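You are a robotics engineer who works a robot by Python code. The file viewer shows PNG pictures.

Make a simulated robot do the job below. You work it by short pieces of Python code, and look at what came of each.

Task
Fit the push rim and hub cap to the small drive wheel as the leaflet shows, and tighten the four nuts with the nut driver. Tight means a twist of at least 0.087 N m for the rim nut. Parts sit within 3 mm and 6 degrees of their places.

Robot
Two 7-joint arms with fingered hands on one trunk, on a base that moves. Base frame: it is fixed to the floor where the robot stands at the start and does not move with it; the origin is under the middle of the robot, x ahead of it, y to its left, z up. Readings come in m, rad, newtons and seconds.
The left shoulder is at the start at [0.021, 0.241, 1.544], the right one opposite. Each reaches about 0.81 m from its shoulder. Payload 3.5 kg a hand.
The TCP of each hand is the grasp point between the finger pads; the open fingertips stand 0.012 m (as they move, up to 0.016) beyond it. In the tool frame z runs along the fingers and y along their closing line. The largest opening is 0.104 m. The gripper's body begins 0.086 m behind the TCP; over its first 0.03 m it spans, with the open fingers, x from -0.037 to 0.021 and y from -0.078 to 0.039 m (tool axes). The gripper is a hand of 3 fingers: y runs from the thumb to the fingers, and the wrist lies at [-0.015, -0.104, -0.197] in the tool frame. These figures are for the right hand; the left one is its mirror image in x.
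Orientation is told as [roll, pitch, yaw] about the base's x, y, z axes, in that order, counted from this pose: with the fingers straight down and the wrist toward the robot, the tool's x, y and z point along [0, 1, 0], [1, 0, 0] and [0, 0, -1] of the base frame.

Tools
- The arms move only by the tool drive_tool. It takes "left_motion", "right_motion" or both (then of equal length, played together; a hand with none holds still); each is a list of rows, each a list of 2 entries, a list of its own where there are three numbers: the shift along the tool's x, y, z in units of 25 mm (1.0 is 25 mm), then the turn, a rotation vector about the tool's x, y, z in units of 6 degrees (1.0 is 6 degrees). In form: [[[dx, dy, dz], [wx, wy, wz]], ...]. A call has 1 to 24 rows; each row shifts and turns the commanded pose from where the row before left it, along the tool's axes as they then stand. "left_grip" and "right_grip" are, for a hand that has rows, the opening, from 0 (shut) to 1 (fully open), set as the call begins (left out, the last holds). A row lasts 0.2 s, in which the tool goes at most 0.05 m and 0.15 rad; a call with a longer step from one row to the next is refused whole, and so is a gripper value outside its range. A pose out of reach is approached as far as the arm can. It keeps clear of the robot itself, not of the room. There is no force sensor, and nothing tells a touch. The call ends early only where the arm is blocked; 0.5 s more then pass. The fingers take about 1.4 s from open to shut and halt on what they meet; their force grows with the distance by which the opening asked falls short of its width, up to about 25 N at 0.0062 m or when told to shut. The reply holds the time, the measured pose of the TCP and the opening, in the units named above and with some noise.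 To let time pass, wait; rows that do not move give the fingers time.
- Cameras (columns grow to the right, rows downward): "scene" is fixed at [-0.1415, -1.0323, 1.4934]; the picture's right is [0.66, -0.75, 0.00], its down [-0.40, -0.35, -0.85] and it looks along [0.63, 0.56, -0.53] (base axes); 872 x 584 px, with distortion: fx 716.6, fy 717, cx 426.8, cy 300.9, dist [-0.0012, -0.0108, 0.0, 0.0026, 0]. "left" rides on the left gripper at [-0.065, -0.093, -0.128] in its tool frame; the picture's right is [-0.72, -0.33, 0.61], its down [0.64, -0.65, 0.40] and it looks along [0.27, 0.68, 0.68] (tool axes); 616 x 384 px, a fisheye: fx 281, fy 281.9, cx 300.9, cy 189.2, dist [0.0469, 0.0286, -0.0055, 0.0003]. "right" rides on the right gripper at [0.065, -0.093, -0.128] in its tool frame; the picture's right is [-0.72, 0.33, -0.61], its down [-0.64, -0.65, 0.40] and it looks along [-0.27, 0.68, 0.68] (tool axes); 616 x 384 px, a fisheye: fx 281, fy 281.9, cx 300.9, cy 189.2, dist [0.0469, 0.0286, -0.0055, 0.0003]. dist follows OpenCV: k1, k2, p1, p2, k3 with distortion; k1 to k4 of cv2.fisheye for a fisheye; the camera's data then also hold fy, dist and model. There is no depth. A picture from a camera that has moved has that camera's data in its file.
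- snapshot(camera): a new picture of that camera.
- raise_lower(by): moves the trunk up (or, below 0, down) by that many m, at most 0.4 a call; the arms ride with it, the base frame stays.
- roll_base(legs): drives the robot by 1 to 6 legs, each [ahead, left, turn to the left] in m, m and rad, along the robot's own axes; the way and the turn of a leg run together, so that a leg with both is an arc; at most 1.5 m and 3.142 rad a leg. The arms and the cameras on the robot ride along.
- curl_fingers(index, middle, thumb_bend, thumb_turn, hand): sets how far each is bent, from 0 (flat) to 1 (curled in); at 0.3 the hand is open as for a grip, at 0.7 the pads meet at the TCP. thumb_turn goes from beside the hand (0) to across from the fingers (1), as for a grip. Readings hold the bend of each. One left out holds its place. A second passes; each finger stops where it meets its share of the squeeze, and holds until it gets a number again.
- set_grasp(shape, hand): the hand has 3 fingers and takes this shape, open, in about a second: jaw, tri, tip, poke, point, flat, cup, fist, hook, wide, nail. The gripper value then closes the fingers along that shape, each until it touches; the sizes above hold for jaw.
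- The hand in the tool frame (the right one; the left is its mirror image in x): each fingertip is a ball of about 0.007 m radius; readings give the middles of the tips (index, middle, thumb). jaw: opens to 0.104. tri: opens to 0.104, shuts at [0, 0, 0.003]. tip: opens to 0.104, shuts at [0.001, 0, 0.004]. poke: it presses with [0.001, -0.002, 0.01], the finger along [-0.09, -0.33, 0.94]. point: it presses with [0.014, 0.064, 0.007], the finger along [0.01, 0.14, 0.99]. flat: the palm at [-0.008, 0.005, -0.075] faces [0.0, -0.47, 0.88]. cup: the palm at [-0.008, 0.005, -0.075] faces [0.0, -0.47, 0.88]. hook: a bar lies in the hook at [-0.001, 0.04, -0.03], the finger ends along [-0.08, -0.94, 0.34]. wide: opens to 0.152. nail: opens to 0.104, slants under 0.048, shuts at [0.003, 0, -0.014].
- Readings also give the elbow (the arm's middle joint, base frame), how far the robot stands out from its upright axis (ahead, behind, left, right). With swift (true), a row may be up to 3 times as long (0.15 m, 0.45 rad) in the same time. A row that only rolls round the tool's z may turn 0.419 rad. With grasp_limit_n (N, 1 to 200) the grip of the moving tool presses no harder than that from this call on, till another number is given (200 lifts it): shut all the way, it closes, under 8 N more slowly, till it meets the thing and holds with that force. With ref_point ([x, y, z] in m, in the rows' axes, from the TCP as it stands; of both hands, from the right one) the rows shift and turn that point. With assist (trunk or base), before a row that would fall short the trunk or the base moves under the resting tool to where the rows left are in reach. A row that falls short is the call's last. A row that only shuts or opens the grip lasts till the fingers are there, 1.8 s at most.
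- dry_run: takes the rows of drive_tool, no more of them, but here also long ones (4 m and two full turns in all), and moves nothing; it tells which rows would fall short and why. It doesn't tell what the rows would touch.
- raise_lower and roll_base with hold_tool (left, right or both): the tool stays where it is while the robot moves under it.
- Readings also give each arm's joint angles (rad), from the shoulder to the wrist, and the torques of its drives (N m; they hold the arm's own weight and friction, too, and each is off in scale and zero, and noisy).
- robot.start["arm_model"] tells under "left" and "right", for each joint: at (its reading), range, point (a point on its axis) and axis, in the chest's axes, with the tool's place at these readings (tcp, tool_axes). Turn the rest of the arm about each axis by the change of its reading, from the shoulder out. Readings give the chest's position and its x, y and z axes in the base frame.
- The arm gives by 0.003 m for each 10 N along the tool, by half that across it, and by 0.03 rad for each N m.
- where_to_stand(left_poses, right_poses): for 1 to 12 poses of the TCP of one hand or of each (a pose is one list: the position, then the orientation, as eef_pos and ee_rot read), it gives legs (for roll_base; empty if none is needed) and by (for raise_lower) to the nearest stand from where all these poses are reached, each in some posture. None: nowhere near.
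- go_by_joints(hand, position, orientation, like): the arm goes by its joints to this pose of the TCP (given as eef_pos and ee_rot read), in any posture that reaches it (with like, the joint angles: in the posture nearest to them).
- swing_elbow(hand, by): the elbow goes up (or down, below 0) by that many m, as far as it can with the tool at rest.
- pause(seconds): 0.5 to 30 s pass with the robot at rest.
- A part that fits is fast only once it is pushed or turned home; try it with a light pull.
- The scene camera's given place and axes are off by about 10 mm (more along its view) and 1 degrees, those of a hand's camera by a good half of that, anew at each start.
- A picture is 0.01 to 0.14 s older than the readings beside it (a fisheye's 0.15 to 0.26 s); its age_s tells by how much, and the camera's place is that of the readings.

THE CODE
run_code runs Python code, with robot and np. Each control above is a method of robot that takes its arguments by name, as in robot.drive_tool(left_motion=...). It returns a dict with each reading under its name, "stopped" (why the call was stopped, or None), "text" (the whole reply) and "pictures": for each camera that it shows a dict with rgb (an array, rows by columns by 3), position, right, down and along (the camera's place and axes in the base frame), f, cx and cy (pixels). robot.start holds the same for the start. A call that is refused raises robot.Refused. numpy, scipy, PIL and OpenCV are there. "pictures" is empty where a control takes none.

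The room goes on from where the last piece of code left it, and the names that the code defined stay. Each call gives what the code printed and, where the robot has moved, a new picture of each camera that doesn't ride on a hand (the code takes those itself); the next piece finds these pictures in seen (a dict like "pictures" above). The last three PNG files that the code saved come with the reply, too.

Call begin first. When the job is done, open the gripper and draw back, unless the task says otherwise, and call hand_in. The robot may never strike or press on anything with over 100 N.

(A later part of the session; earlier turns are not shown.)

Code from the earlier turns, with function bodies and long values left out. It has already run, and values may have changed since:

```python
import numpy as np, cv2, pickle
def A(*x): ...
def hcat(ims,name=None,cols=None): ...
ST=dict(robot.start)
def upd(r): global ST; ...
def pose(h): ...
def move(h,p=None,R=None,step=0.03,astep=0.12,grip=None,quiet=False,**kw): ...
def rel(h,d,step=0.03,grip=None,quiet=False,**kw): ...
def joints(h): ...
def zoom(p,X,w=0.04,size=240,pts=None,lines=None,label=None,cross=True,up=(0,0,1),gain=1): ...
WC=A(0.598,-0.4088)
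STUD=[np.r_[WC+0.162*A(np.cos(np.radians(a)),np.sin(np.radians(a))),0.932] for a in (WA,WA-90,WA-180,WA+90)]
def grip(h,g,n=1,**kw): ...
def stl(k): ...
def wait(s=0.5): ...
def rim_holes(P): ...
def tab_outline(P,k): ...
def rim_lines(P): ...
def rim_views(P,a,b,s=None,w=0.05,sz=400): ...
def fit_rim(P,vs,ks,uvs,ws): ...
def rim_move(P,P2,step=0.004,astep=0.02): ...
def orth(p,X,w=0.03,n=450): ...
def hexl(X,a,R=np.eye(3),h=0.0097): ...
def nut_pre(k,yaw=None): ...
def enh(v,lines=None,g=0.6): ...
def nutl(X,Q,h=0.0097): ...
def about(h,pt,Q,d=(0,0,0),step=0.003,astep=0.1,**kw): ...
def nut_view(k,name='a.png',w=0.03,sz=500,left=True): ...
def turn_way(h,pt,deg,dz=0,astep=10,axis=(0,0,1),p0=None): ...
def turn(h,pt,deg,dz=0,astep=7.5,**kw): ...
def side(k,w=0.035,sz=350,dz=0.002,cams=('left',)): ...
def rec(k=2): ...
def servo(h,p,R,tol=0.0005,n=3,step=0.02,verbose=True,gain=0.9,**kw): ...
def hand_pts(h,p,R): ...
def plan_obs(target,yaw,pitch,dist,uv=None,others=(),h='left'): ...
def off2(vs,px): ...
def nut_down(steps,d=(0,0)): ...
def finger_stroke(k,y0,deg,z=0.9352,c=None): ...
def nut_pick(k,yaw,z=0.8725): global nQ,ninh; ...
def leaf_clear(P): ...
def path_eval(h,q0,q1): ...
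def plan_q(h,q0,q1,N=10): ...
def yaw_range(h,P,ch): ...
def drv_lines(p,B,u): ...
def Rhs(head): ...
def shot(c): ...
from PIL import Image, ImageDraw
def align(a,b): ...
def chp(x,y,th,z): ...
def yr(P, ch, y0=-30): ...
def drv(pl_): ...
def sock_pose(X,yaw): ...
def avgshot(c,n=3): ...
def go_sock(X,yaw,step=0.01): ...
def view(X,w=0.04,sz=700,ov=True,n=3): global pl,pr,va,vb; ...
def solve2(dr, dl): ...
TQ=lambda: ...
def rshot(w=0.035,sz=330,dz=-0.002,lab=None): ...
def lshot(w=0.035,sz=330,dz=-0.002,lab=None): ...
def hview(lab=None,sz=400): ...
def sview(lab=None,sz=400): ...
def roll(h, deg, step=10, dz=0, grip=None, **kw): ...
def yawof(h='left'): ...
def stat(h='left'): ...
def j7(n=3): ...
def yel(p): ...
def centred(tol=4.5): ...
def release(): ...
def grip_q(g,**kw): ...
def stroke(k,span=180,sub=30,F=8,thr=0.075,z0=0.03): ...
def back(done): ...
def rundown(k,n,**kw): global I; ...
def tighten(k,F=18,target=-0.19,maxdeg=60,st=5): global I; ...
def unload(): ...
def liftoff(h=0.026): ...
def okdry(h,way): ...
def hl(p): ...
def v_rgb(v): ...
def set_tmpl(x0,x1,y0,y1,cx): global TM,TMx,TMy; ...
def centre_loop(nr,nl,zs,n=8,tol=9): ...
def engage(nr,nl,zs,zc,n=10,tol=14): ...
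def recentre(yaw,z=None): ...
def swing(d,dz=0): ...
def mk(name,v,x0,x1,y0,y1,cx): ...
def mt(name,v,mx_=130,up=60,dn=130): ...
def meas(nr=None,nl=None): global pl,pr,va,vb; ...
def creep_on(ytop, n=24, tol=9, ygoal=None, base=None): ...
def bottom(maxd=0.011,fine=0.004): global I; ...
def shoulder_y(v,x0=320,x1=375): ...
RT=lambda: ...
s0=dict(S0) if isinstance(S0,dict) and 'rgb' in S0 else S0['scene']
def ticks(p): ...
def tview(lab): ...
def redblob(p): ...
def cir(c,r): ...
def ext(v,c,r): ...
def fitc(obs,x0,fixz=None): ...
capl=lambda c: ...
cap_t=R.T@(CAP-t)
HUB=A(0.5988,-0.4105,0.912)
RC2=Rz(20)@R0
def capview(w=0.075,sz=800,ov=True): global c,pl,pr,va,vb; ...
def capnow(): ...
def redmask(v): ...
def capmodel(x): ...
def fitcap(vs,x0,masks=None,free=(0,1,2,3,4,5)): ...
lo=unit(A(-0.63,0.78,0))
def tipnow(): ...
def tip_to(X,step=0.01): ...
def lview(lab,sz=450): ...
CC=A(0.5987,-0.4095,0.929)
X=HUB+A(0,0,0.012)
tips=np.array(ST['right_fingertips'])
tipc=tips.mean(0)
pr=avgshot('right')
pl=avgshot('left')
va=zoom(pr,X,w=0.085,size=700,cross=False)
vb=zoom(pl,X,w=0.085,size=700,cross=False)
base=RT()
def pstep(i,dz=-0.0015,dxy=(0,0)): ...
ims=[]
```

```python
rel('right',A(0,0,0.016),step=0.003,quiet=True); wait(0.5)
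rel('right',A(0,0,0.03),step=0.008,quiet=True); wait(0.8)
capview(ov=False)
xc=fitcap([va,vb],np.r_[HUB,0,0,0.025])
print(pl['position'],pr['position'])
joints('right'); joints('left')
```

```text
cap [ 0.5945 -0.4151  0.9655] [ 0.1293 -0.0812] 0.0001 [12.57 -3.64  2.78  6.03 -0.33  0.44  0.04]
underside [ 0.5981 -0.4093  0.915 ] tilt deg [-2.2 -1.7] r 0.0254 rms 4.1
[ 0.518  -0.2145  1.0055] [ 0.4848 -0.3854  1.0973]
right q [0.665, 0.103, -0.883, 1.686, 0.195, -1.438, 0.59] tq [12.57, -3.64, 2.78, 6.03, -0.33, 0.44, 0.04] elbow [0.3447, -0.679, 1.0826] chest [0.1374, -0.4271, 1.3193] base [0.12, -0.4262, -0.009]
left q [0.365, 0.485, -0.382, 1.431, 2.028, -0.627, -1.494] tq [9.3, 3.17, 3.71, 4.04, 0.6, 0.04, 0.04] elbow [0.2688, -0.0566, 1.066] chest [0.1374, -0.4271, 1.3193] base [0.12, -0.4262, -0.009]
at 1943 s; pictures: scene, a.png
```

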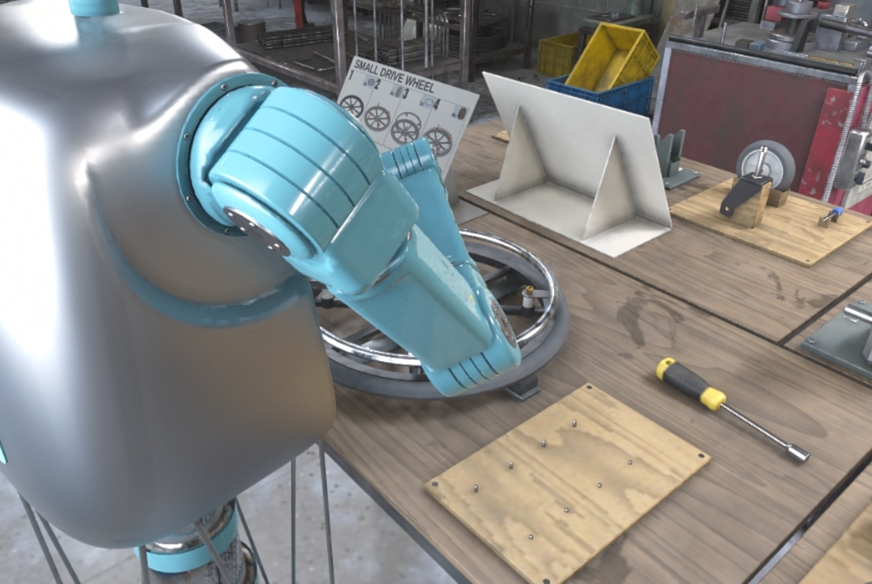

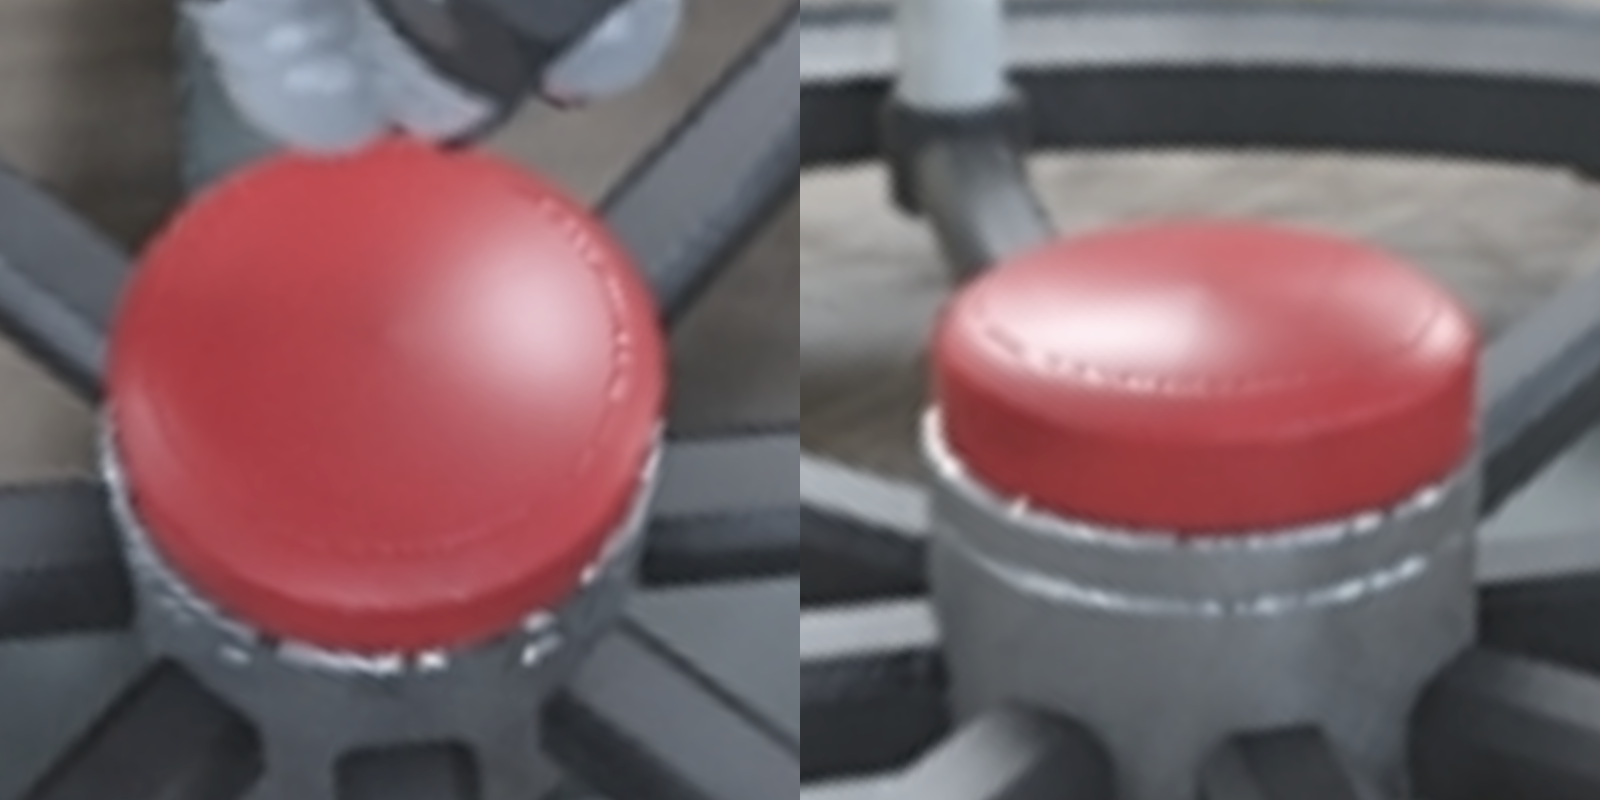

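```python
print(pose('left'))
T=HUB+A(0,0,0.004)
for yaw in (40,60,80):
  for pitch in (-15,-25,-35):
    for dist in (0.2,):
        print(yaw,pitch,dist,end=' ')
        plan_obs(T,yaw,pitch,dist,others=[pose('left')],h='right')
```

```text
(array([ 0.6666, -0.2976,  0.9941]), array([[ 0.7822,  0.4018,  0.4761],
       [ 0.623 , -0.5053, -0.5971],
       [ 0.0006,  0.7637, -0.6456]]))
40 -15 0.2 P [ 0.6809 -0.49    0.9826] cam [ 0.5548 -0.5138  1.0815] az 67.0 el 56.0 ik 0.0 [ 0.75  0.39 -0.81  1.53  0.73 -0.87  0.02] leaf 0.328 minz 0.975 other [np.float64(0.167)]
40 -25 0.2 P [ 0.6719 -0.4976  0.9836] cam [ 0.534  -0.5313  1.0616] az 62.0 el 47.0 ik 0.0 [ 0.67  0.51 -0.85  1.63  0.7  -0.61  0.08] leaf 0.347 minz 0.974 other [np.float64(0.179)]
40 -35 0.2 P [ 0.663  -0.5051  0.9826] cam [ 0.5161 -0.5463  1.0373] az 59.0 el 37.0 ik 0.0 [ 0.6   0.6  -0.91  1.66  0.6  -0.32  0.2 ] leaf 0.359 minz 0.971 other [np.float64(0.189)]
60 -15 0.2 P [ 0.7032 -0.4572  0.9826] cam [ 0.5928 -0.5226  1.0815] az 87.0 el 56.0 ik 0.0 [ 0.94  0.28 -0.86  1.14  1.27 -0.86 -0.64] leaf 0.289 minz 0.975 other [np.float64(0.132)]
60 -25 0.2 P [ 0.6973 -0.4673  0.9836] cam [ 0.5792 -0.5462  1.0616] az 82.0 el 47.0 ik 0.0 [ 0.88  0.39 -0.92  1.22  1.53 -0.67 -0.81] leaf 0.308 minz 0.974 other [np.float64(0.148)]
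60 -35 0.2 P [ 0.6915 -0.4775  0.9826] cam [ 0.5675 -0.5664  1.0373] az 79.0 el 37.0 ik 0.0 [ 0.81  0.46 -0.92  1.23  1.91 -0.54 -1.18] leaf 0.321 minz 0.971 other [np.float64(0.16)]
80 -15 0.2 P [ 0.7129 -0.4186  0.9826] cam [ 0.6315 -0.5179  1.0815] az 107.0 el 56.0 ik 0.0002 [ 1.19 -0.05 -0.78  0.37  1.58 -1.1  -1.39] leaf 0.259 minz 0.975 other [np.float64(0.094)]
80 -25 0.2 P [ 0.7108 -0.4302  0.9836] cam [ 0.6268 -0.5447  1.0616] az 102.0 el 47.0 ik 0.0001 [ 1.12  0.03 -0.76  0.44  1.78 -1.1  -1.52] leaf 0.272 minz 0.974 other [np.float64(0.113)]
80 -35 0.2 P [ 0.7088 -0.4418  0.9826] cam [ 0.6228 -0.5677  1.0373] az 99.0 el 37.0 ik 0.0007 [ 1.14  0.   -0.7   0.2   2.   -1.2  -1.81] leaf 0.284 minz 0.971 other [np.float64(0.126)]
at 1943 s; pictures: none, as the robot has not moved
```

```python
P,R=plan_obs(T,55,-48,0.2,others=[pose('left')],h='right')
p0,Ra=pose('right')
mid=(p0+A(0.02,-0.04,0.04),Ra)
way=[mid,(P+A(0,0,0.03),R),(P,R)]
if okdry('right',way):
    for p_,R_ in way: move('right',p_,R_,step=0.02,astep=0.08)
    wait(0.8)
    pr=avgshot('right'); pl=avgshot('left')
    X=HUB+A(0,0,0.003)
    va=zoom(pr,X,w=0.075,size=800,cross=False); vb=zoom(pl,X,w=0.075,size=800,cross=False)
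    hcat([enh(va,None,0.85),enh(vb,None,0.85)],'a.png')
    xc=fitcap([va,vb],np.r_[HUB,0,0,0.025])
    joints('right')
```

```text
P [ 0.6768 -0.4973  0.9782] cam [ 0.5406 -0.5823  1.0003] az 71.0 el 25.0 ik 0.0 [ 1.12  0.63 -1.76  1.28  0.87  0.51  0.34] leaf 0.346 minz 0.964 other [np.float64(0.18)]
right at [ 0.6128 -0.456   1.009 ] err mm [-2.5 -0.  -0.2] deg [0. 0. 0.] gap 0.0001
right at [ 0.6793 -0.4974  1.009 ] err mm [ 2.5 -0.1  0.8] deg [0.07 0.18 0.04] gap 0.0001
right at [ 0.6761 -0.497   0.9784] err mm [-0.7  0.3  0.2] deg [ 0.1   0.02 -0.03] gap 0.0001
underside [ 0.5976 -0.4074  0.9159] tilt deg [-1.2 -0.5] r 0.0252 rms 9.1
right q [0.506, 0.389, -0.571, 1.283, 2.066, -0.586, -1.559] tq [12.35, 2.05, 3.21, 5.98, 0.94, -0.06, 0.04] elbow [0.3023, -0.771, 1.0722] chest [0.1374, -0.427, 1.3193] base [0.12, -0.4262, -0.009]
at 1949 s; pictures: scene, a.png
```

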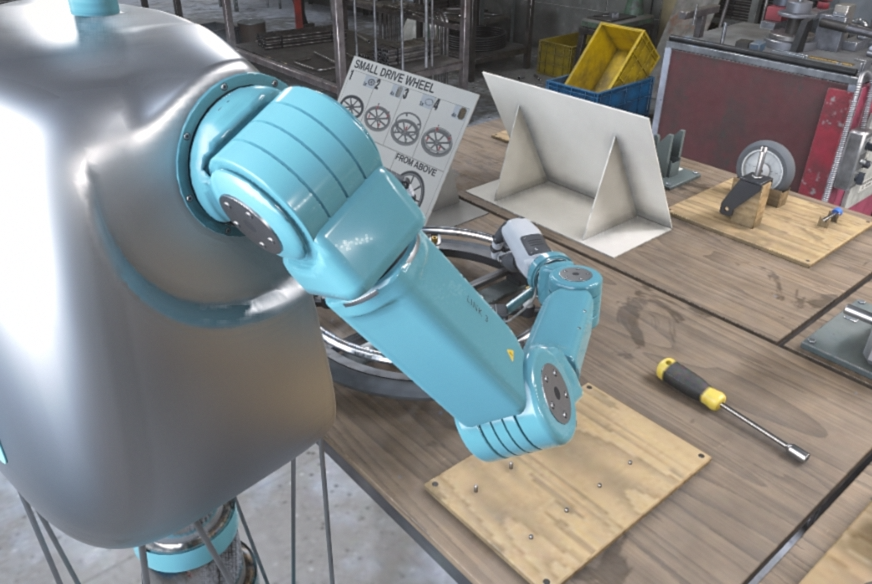

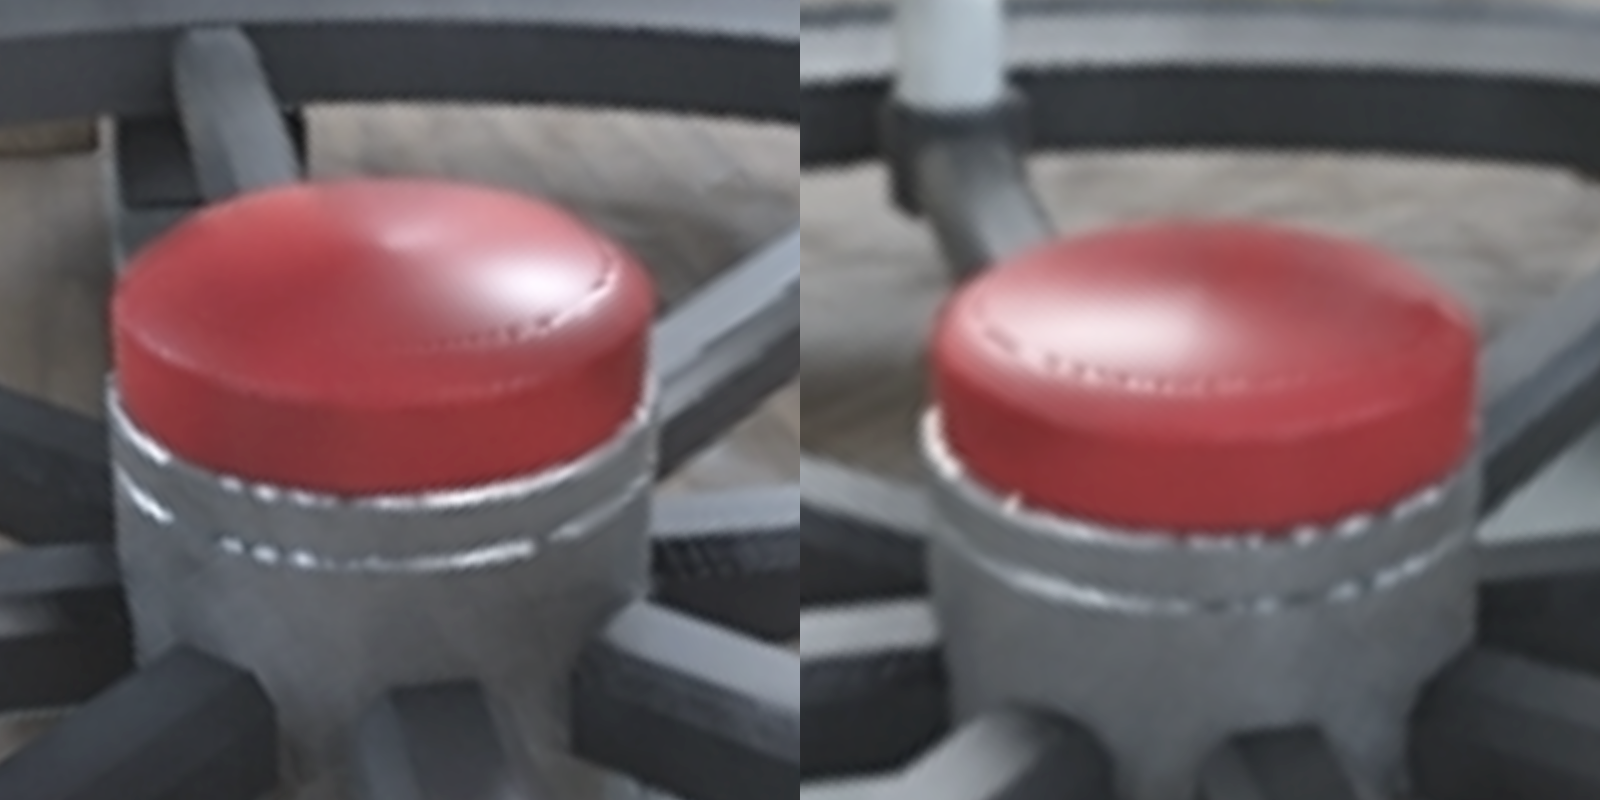

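```python
va_seat,vb_seat=va,vb
CC=A(0.5982,-0.4092,0.915)
p0,Ra=pose('right')
way=[(p0+A(0,0,0.03),Ra),(A(0.613,-0.456,1.009),RC2),(A(CC[0],CC[1],0.975),RC2)]
if okdry('right',way):
    for p_,R_ in way: move('right',p_,R_,step=0.02,astep=0.08)
    grip('right',0.5,grasp_limit_n=9); wait(1.5)
    print('at 0.5',ST['right_finger_gap'],ST['right_fingertips'])
    grip('right',0.64); wait(1.0)
    print('at 0.64',ST['right_finger_gap'],ST['right_fingertips'])
    joints('right')
print(cap_t)
```

```text
right at [ 0.6764 -0.4973  1.0071] err mm [ 0.3 -0.1 -1.4] deg [-0.08  0.19 -0.04] gap 0.0001
right at [ 0.6138 -0.4565  1.01  ] err mm [ 0.8 -0.5  1. ] deg [-0.27 -0.1  -0.46] gap 0.0001
right at [ 0.5992 -0.4082  0.9745] err mm [ 1.   1.  -0.5] deg [-0.29 -0.04  0.11] gap 0.0001
right gap 0.0507 tips [[0.0089, 0.0326, 0.0044], [-0.0068, 0.0325, 0.0046], [0.0002, -0.0326, 0.0029]] bend [0.5, 0.5, 0.5, 1.0]
at 0.5 0.0511 [[0.0089, 0.0326, 0.0044], [-0.0068, 0.0325, 0.0046], [0.0002, -0.0326, 0.0029]]
right gap 0.0644 tips [[0.0094, 0.0403, 0.0041], [-0.0081, 0.0402, 0.0037], [-0.0001, -0.0413, 0.0025]] bend [0.44, 0.45, 0.46, 1.0]
at 0.64 0.0642 [[0.0094, 0.0403, 0.0041], [-0.0081, 0.0402, 0.0037], [-0.0001, -0.0413, 0.0025]]
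right q [0.7, 0.094, -0.906, 1.663, 0.213, -1.438, 0.607] tq [13.01, -3.77, 3.03, 5.86, -0.35, 0.46, 0.03] elbow [0.3501, -0.6748, 1.0856] chest [0.1384, -0.4275, 1.3192] base [0.12, -0.4262, -0.009]
[-0.0002 -0.0006  0.0043]
at 1958 s; pictures: scene
```

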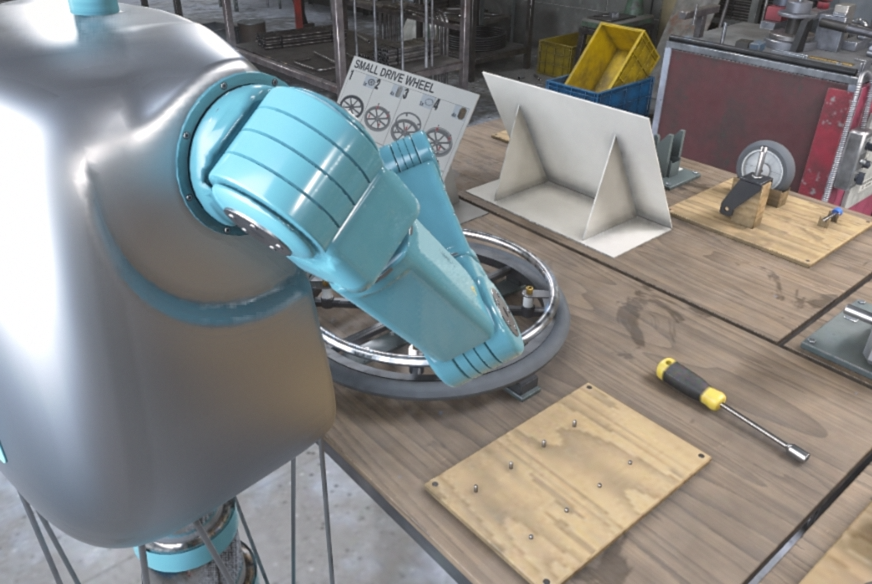

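```python
tipc=A(0.0005,-0.0005,0.0037)
tip_to(A(CC[0],CC[1],0.94),step=0.01)
tip_to(A(CC[0],CC[1],0.926),step=0.005)
tip_to(A(CC[0],CC[1],0.920),step=0.003)
print(tipnow())
ims=[lview('open')]
base=RT()
grip('right',0.53,grasp_limit_n=2.5); wait(0.6)
grip('right',0.35,grasp_limit_n=2.5); wait(1.5)
print(tipnow(),ST['right_finger_gap'],ST['right_fingertips'],np.round(RT()-base,2))
ims.append(lview('shut'))
pr=avgshot('right'); ims.append(enh(zoom(pr,X,w=0.09,size=450,cross=False),None,0.85))
hcat(ims,'a.png',3)
```

```text
[ 0.5973 -0.4089  0.9205]
right gap 0.0547 tips [[0.0101, 0.0337, 0.0035], [-0.0094, 0.0348, 0.0035], [0.0003, -0.0348, 0.0029]] bend [0.49, 0.49, 0.49, 1.0]
right gap 0.0447 tips [[0.0094, 0.0292, 0.0045], [-0.0091, 0.0288, 0.004], [-0.0003, -0.0311, 0.0028]] bend [0.53, 0.53, 0.52, 1.0]
[ 0.5973 -0.4084  0.9204] 0.0442 [[0.0094, 0.0292, 0.0045], [-0.0091, 0.0288, 0.004], [-0.0003, -0.0311, 0.0028]] [-0.78  0.41 -0.24 -0.85 -0.06 -0.13 -0.04]
at 1967 s; pictures: scene, a.png
```

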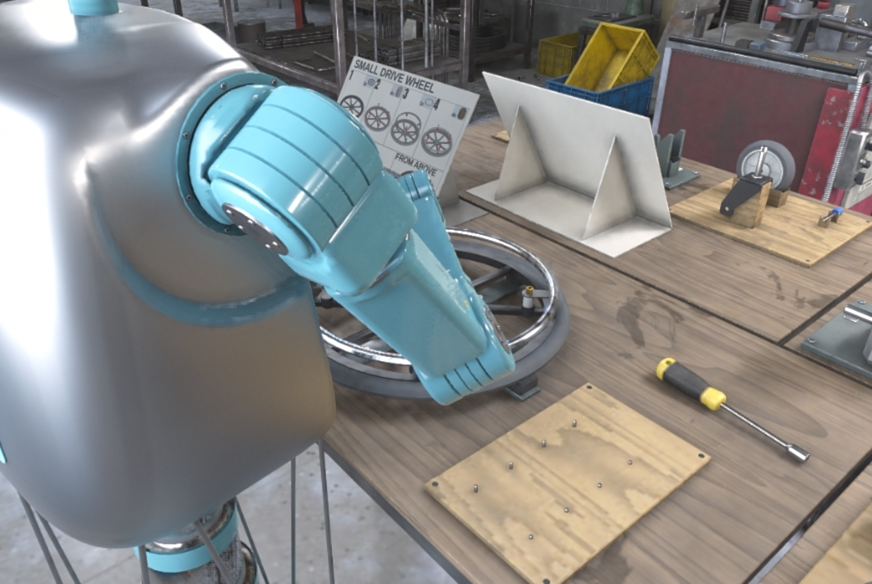

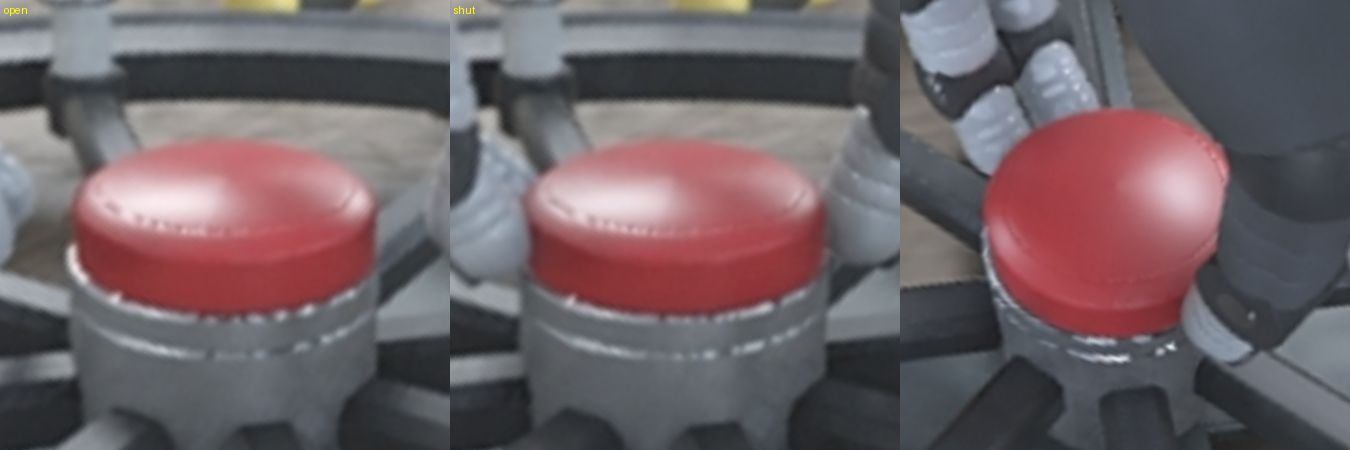

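```python
ims=[]
for i in range(4):
    rel('right',A(0,0,0.001),step=0.002,quiet=True); wait(0.5)
    d=RT()-base
    print(i,np.round(tipnow(),4),ST['right_finger_gap'],np.round(d,2),'pull~',round((d[0]+d[3])/0.9,1))
    ims.append(lview(i))
hcat(ims,'a.png',4)
```

```text
0 [ 0.5977 -0.4092  0.9209] 0.0439 [ 0.77  1.76  0.64 -0.62 -0.76 -0.13 -0.1 ] pull~ 0.2
1 [ 0.5984 -0.41    0.9215] 0.0438 [ 1.35  1.5   0.89 -0.2  -0.92 -0.08 -0.09] pull~ 1.3
2 [ 0.5977 -0.41    0.9228] 0.0443 [ 1.69 -0.69  0.76  0.98 -0.5   0.08 -0.03] pull~ 3.0
3 [ 0.5975 -0.4099  0.9229] 0.0439 [ 1.48 -0.59  0.58  0.92 -0.34  0.17 -0.02] pull~ 2.7
at 1971 s; pictures: scene, a.png
```

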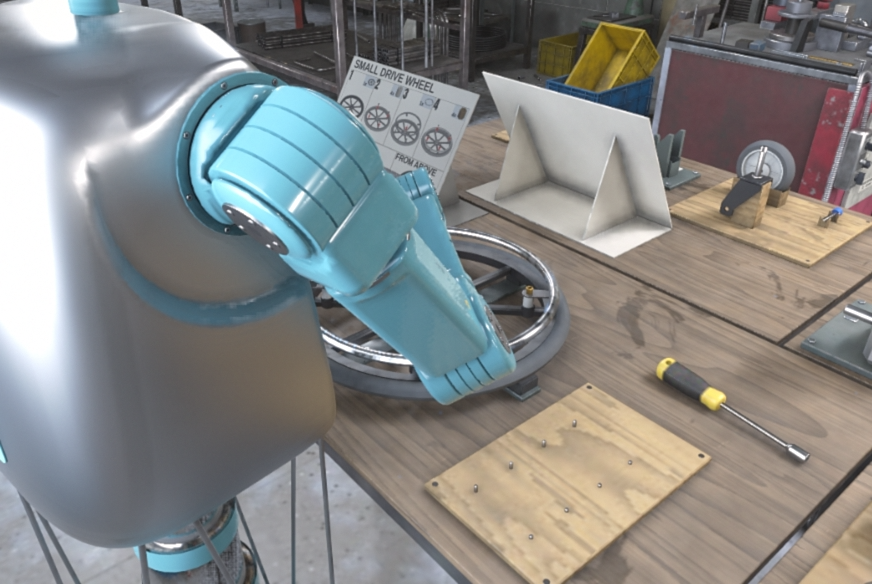

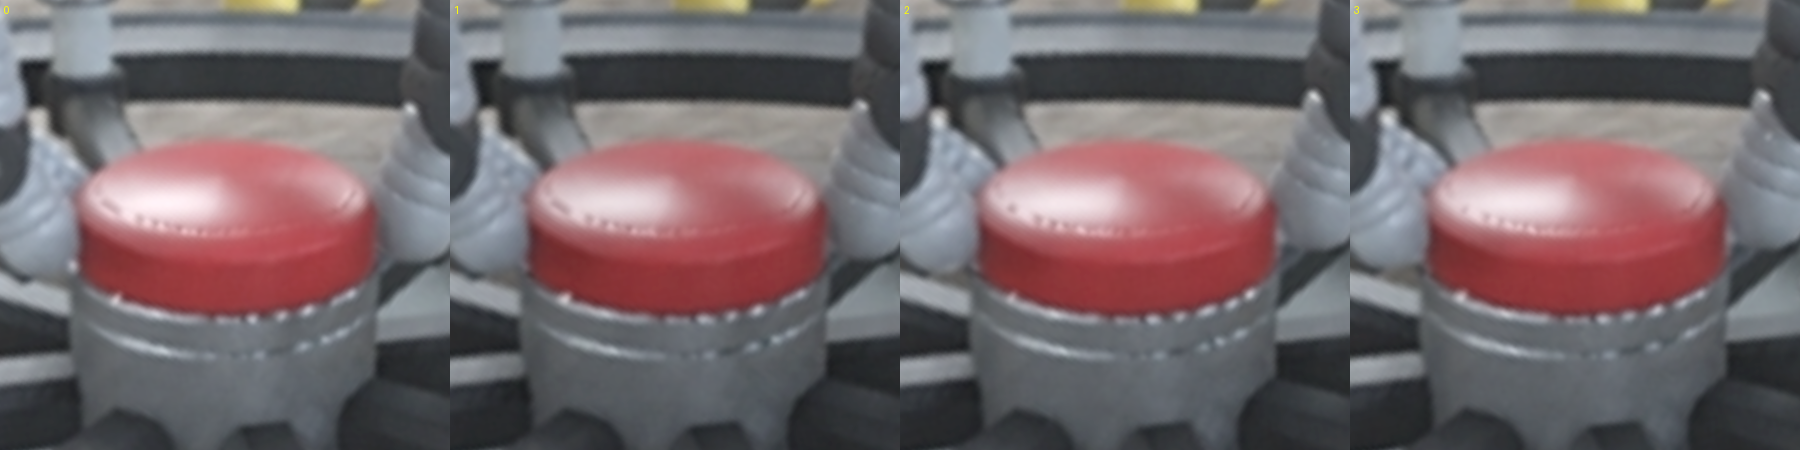

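```python
grip('right',0.7,grasp_limit_n=9); wait(1.0)
rel('right',A(0,0,0.05),step=0.01,quiet=True); wait(0.8)
capview(ov=False)
xc=fitcap([va,vb],np.r_[HUB,0,0,0.025])
print(STUD,WC)
```

```text
right gap 0.0747 tips [[0.0093, 0.0436, 0.0051], [-0.0083, 0.0429, 0.004], [0.0002, -0.0451, 0.0037]] bend [0.42, 0.42, 0.41, 0.99]
cap [ 0.5983 -0.4112  0.9741] [ 0.0697 -0.1607] 0.0746 [13.04 -3.62  2.96  5.84 -0.35  0.44  0.03]
underside [ 0.5985 -0.4095  0.9156] tilt deg [-2.3 -2. ] r 0.0253 rms 4.2
[array([ 0.7304, -0.3154,  0.93  ]), array([ 0.6914, -0.5412,  0.93  ]), array([ 0.4656, -0.5022,  0.93  ]), array([ 0.5046, -0.2764,  0.93  ])] [ 0.598  -0.4088]
at 1976 s; pictures: scene, a.png
```

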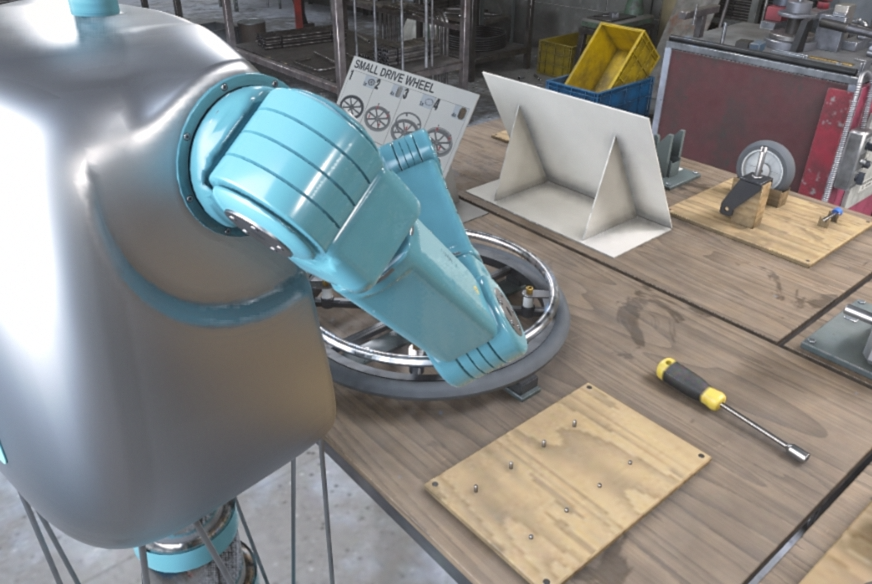

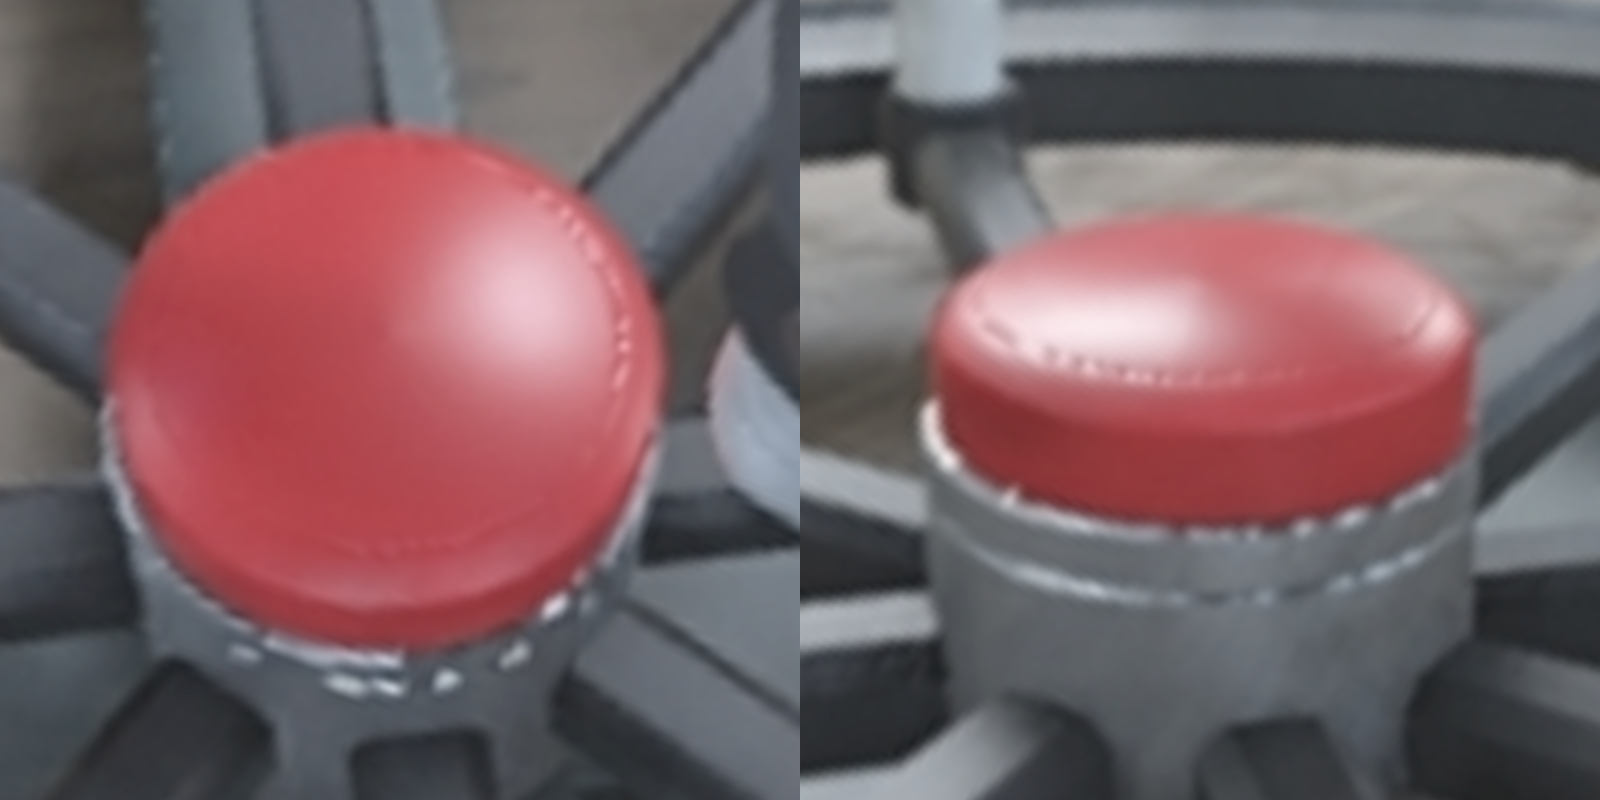

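```python
p0,Ra=pose('right')
way=[(A(0.62,-0.44,1.08),Ra)]
if okdry('right',way):
    move('right',*way[0],step=0.02); wait(0.8)
pr=avgshot('right'); pl=avgshot('left')
ims=[]
for q in (pr,pl):
    for S in STUD:
        try: ims.append(enh(zoom(q,S+A(0,0,-0.008),w=0.06,size=400,cross=False),None,0.85))
        except Exception as e: ims.append(Image.new('RGB',(400,400)))
hcat(ims,'a.png',4)
hcat([Image.fromarray(np.clip(q['rgb'],0,255).astype(np.uint8)).resize((924,576),Image.LANCZOS) for q in (pr,pl)],'b.png',2)
```

```text
right at [ 0.6186 -0.4402  1.0815] err mm [-1.4 -0.2  1.5] deg [ 0.04 -0.11 -0.  ] gap 0.0746
at 1978 s; pictures: scene, a.png, b.png
```

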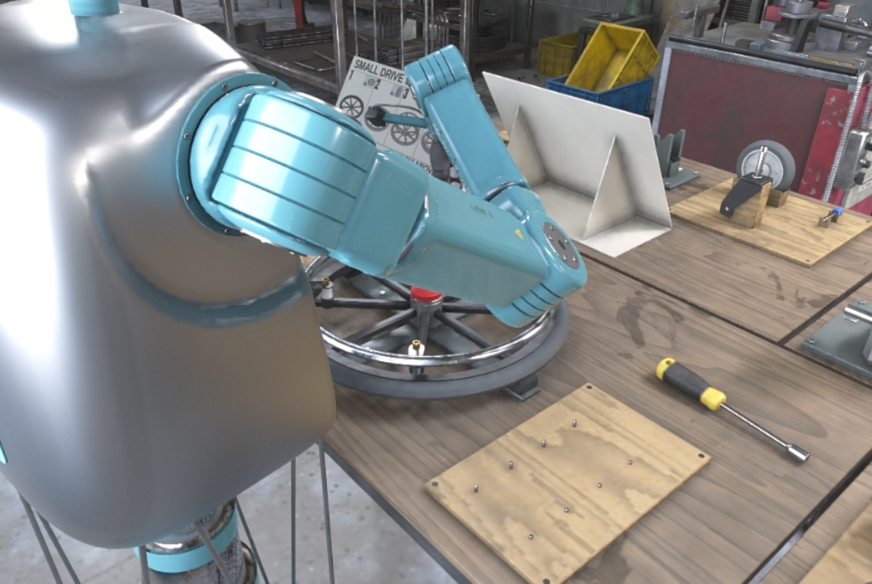

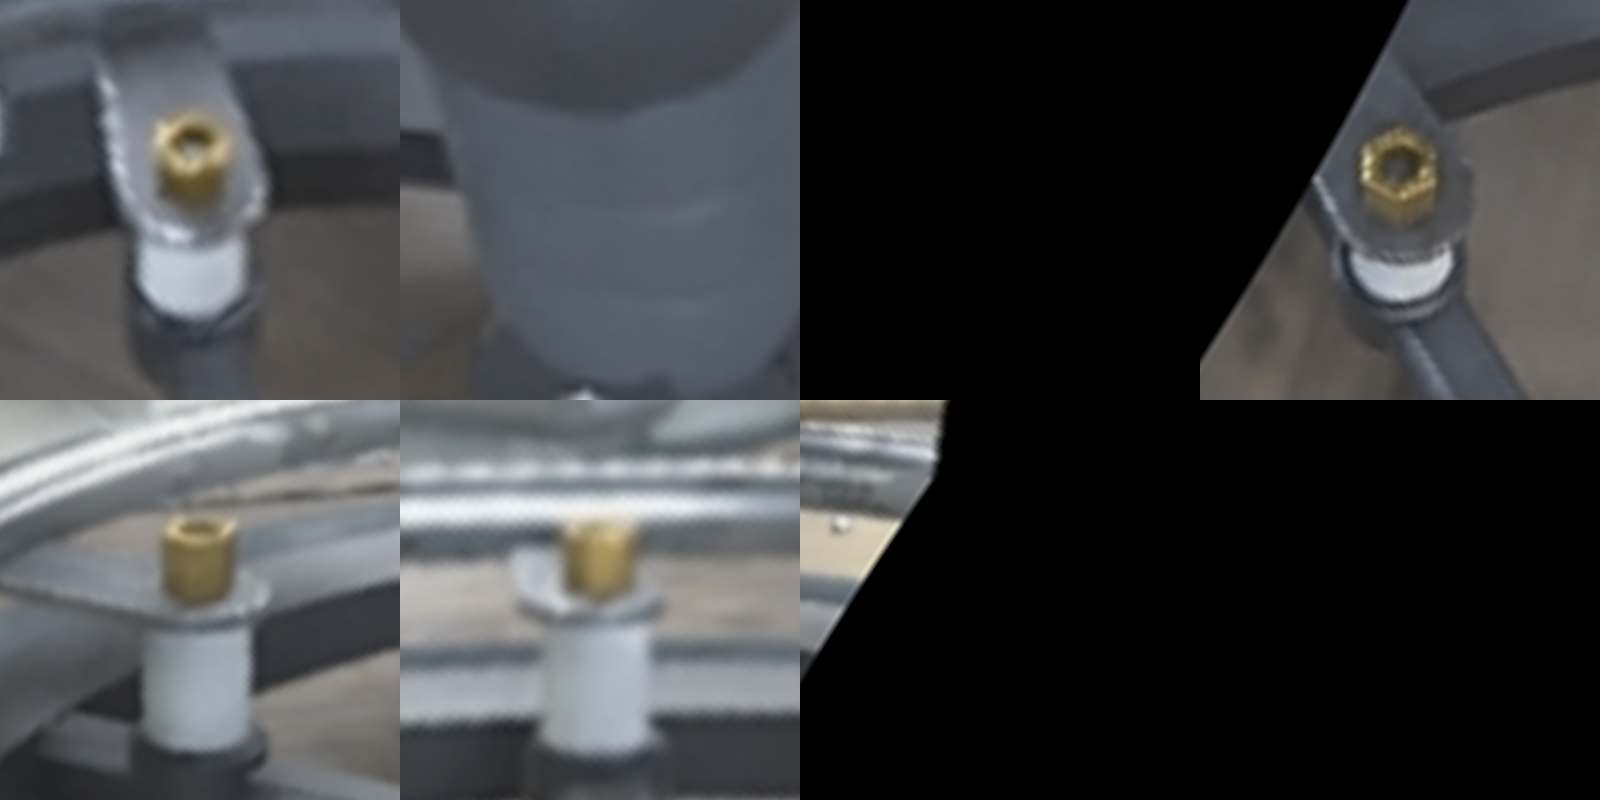

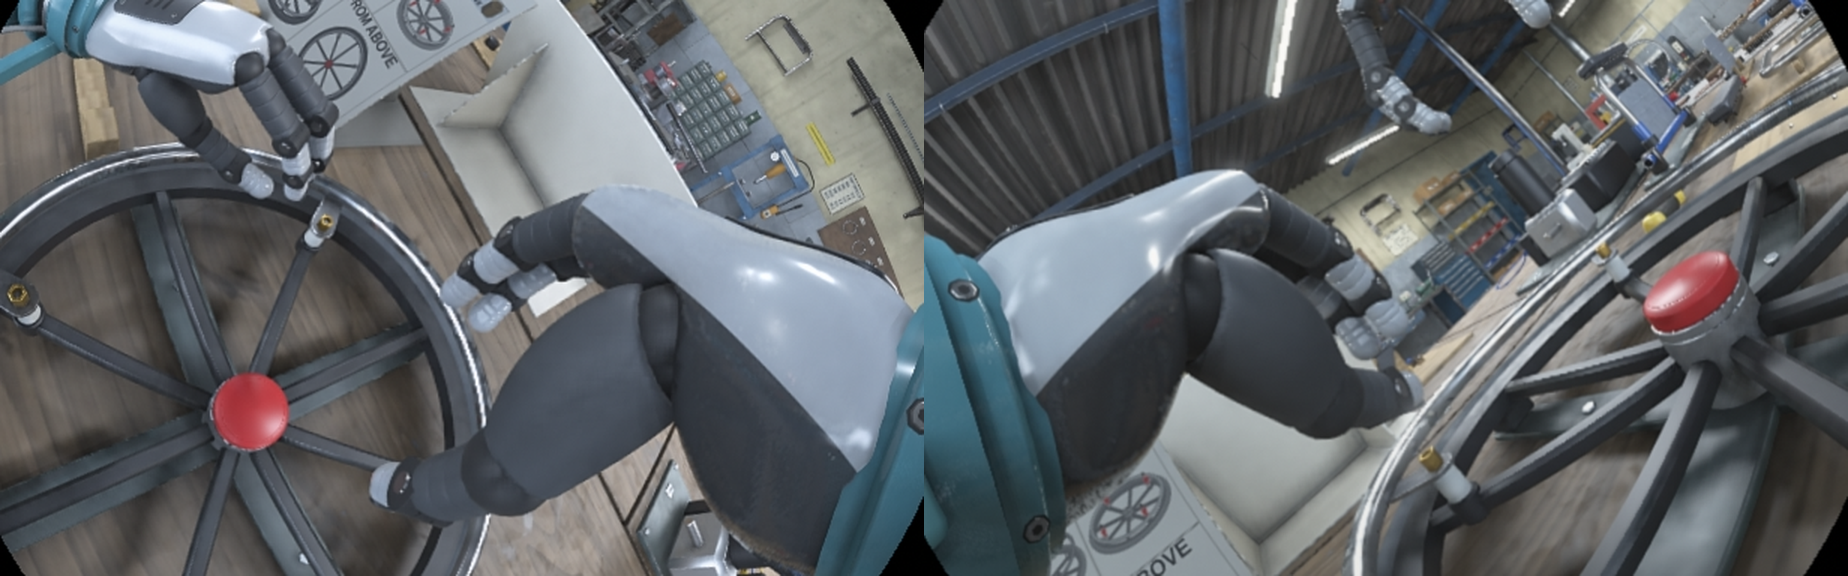

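```python
p0,La=pose('left')
way=[(p0+A(-0.02,0.0,0.06),La),(p0+A(-0.05,0.03,0.13),La)]
if okdry('left',way):
    for w_ in way: move('left',*w_,step=0.02)
p0,Ra=pose('right')
way=[(A(0.60,-0.50,1.13),Ra)]
if okdry('right',way): move('right',*way[0],step=0.02)
grip('left',1.0); grip('right',1.0); wait(1.0)
joints('left'); joints('right')
pr=avgshot('right'); pl=avgshot('left')
hcat([Image.fromarray(np.clip(q['rgb'],0,255).astype(np.uint8)).resize((924,576),Image.LANCZOS) for q in (pr,pl)],'b.png',2)
print({k:v for k,v in ST.items() if 'out' in k or 'stand' in k})
```

```text
left at [ 0.6467 -0.2962  1.0545] err mm [0.1 1.4 0.4] deg [0.04 0.04 0.  ] gap 0.0154
left at [ 0.6137 -0.2698  1.1236] err mm [-2.9 -2.2 -0.5] deg [0.04 0.04 0.17] gap 0.0154
right at [ 0.5989 -0.4997  1.1292] err mm [-1.1  0.3 -0.8] deg [0. 0. 0.] gap 0.0746
left gap 0.0976 tips [[-0.0097, 0.0581, 0.003], [0.0079, 0.0591, 0.0044], [-0.0002, -0.0584, 0.0017]] bend [0.3, 0.3, 0.34, 0.97]
right gap 0.0964 tips [[0.0095, 0.0591, 0.0022], [-0.008, 0.0593, 0.004], [0.0005, -0.059, 0.0023]] bend [0.31, 0.3, 0.34, 0.97]
left q [0.346, 0.895, -0.417, 1.944, 1.911, -0.407, -0.941] tq [7.96, 5.83, 5.4, 2.69, 0.35, 0.5, 0.06] elbow [0.2447, 0.0383, 1.135] chest [0.1379, -0.4273, 1.3192] base [0.12, -0.4262, -0.009]
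right q [0.995, 0.335, -0.77, 1.962, 0.632, -1.761, 0.642] tq [14.52, 0.12, 4.13, 3.27, -0.39, 0.44, 0.04] elbow [0.4004, -0.7507, 1.1628] chest [0.1379, -0.4273, 1.3192] base [0.12, -0.4262, -0.009]
{'stands out': [0.559, 0.24, 0.546, 0.39]}
at 1995 s; pictures: scene, b.png
```

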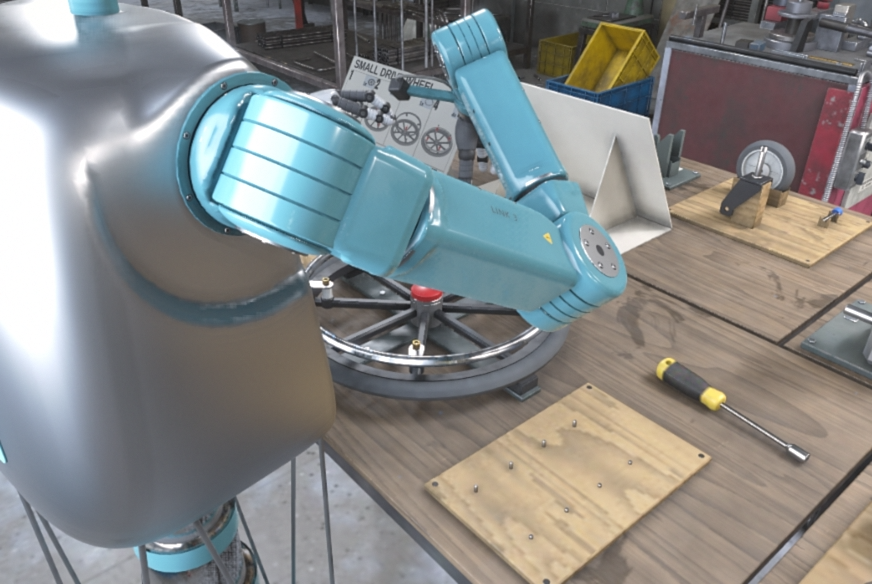

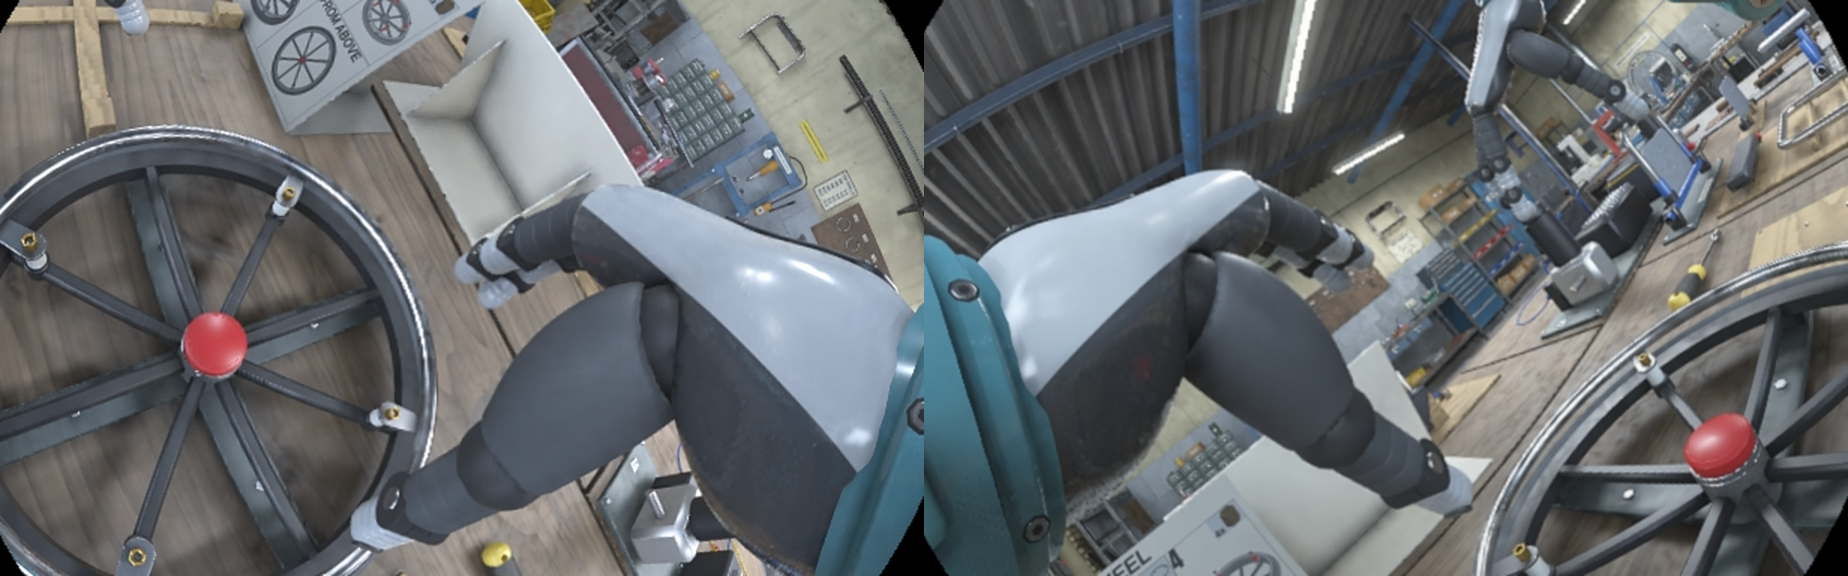

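```python
r=robot.roll_base(legs=[[-0.12,0,0]]); upd(r); print(r['stopped']); wait(1.0)
sc=robot.snapshot(camera='scene')['pictures']['scene']
pr=avgshot('right')
hcat([Image.fromarray(np.clip(q['rgb'],0,255).astype(np.uint8)) for q in (s0,sc)],'a.png',2)
ims=[]
for S in STUD:
    try: ims.append(enh(zoom(pr,S+A(0,0,-0.008),w=0.06,size=400,cross=False),None,0.85))
    except Exception as e: ims.append(Image.new('RGB',(400,400)))
hcat(ims,'b.png',4)
print(pose('left')[0],pose('right')[0],ST['left_finger_gap'],ST['right_finger_gap'])
```

```text
None
[ 0.4933 -0.2674  1.1236] [ 0.4781 -0.4987  1.1283] 0.0976 0.0964
at 2001 s; pictures: scene, a.png, b.png
```

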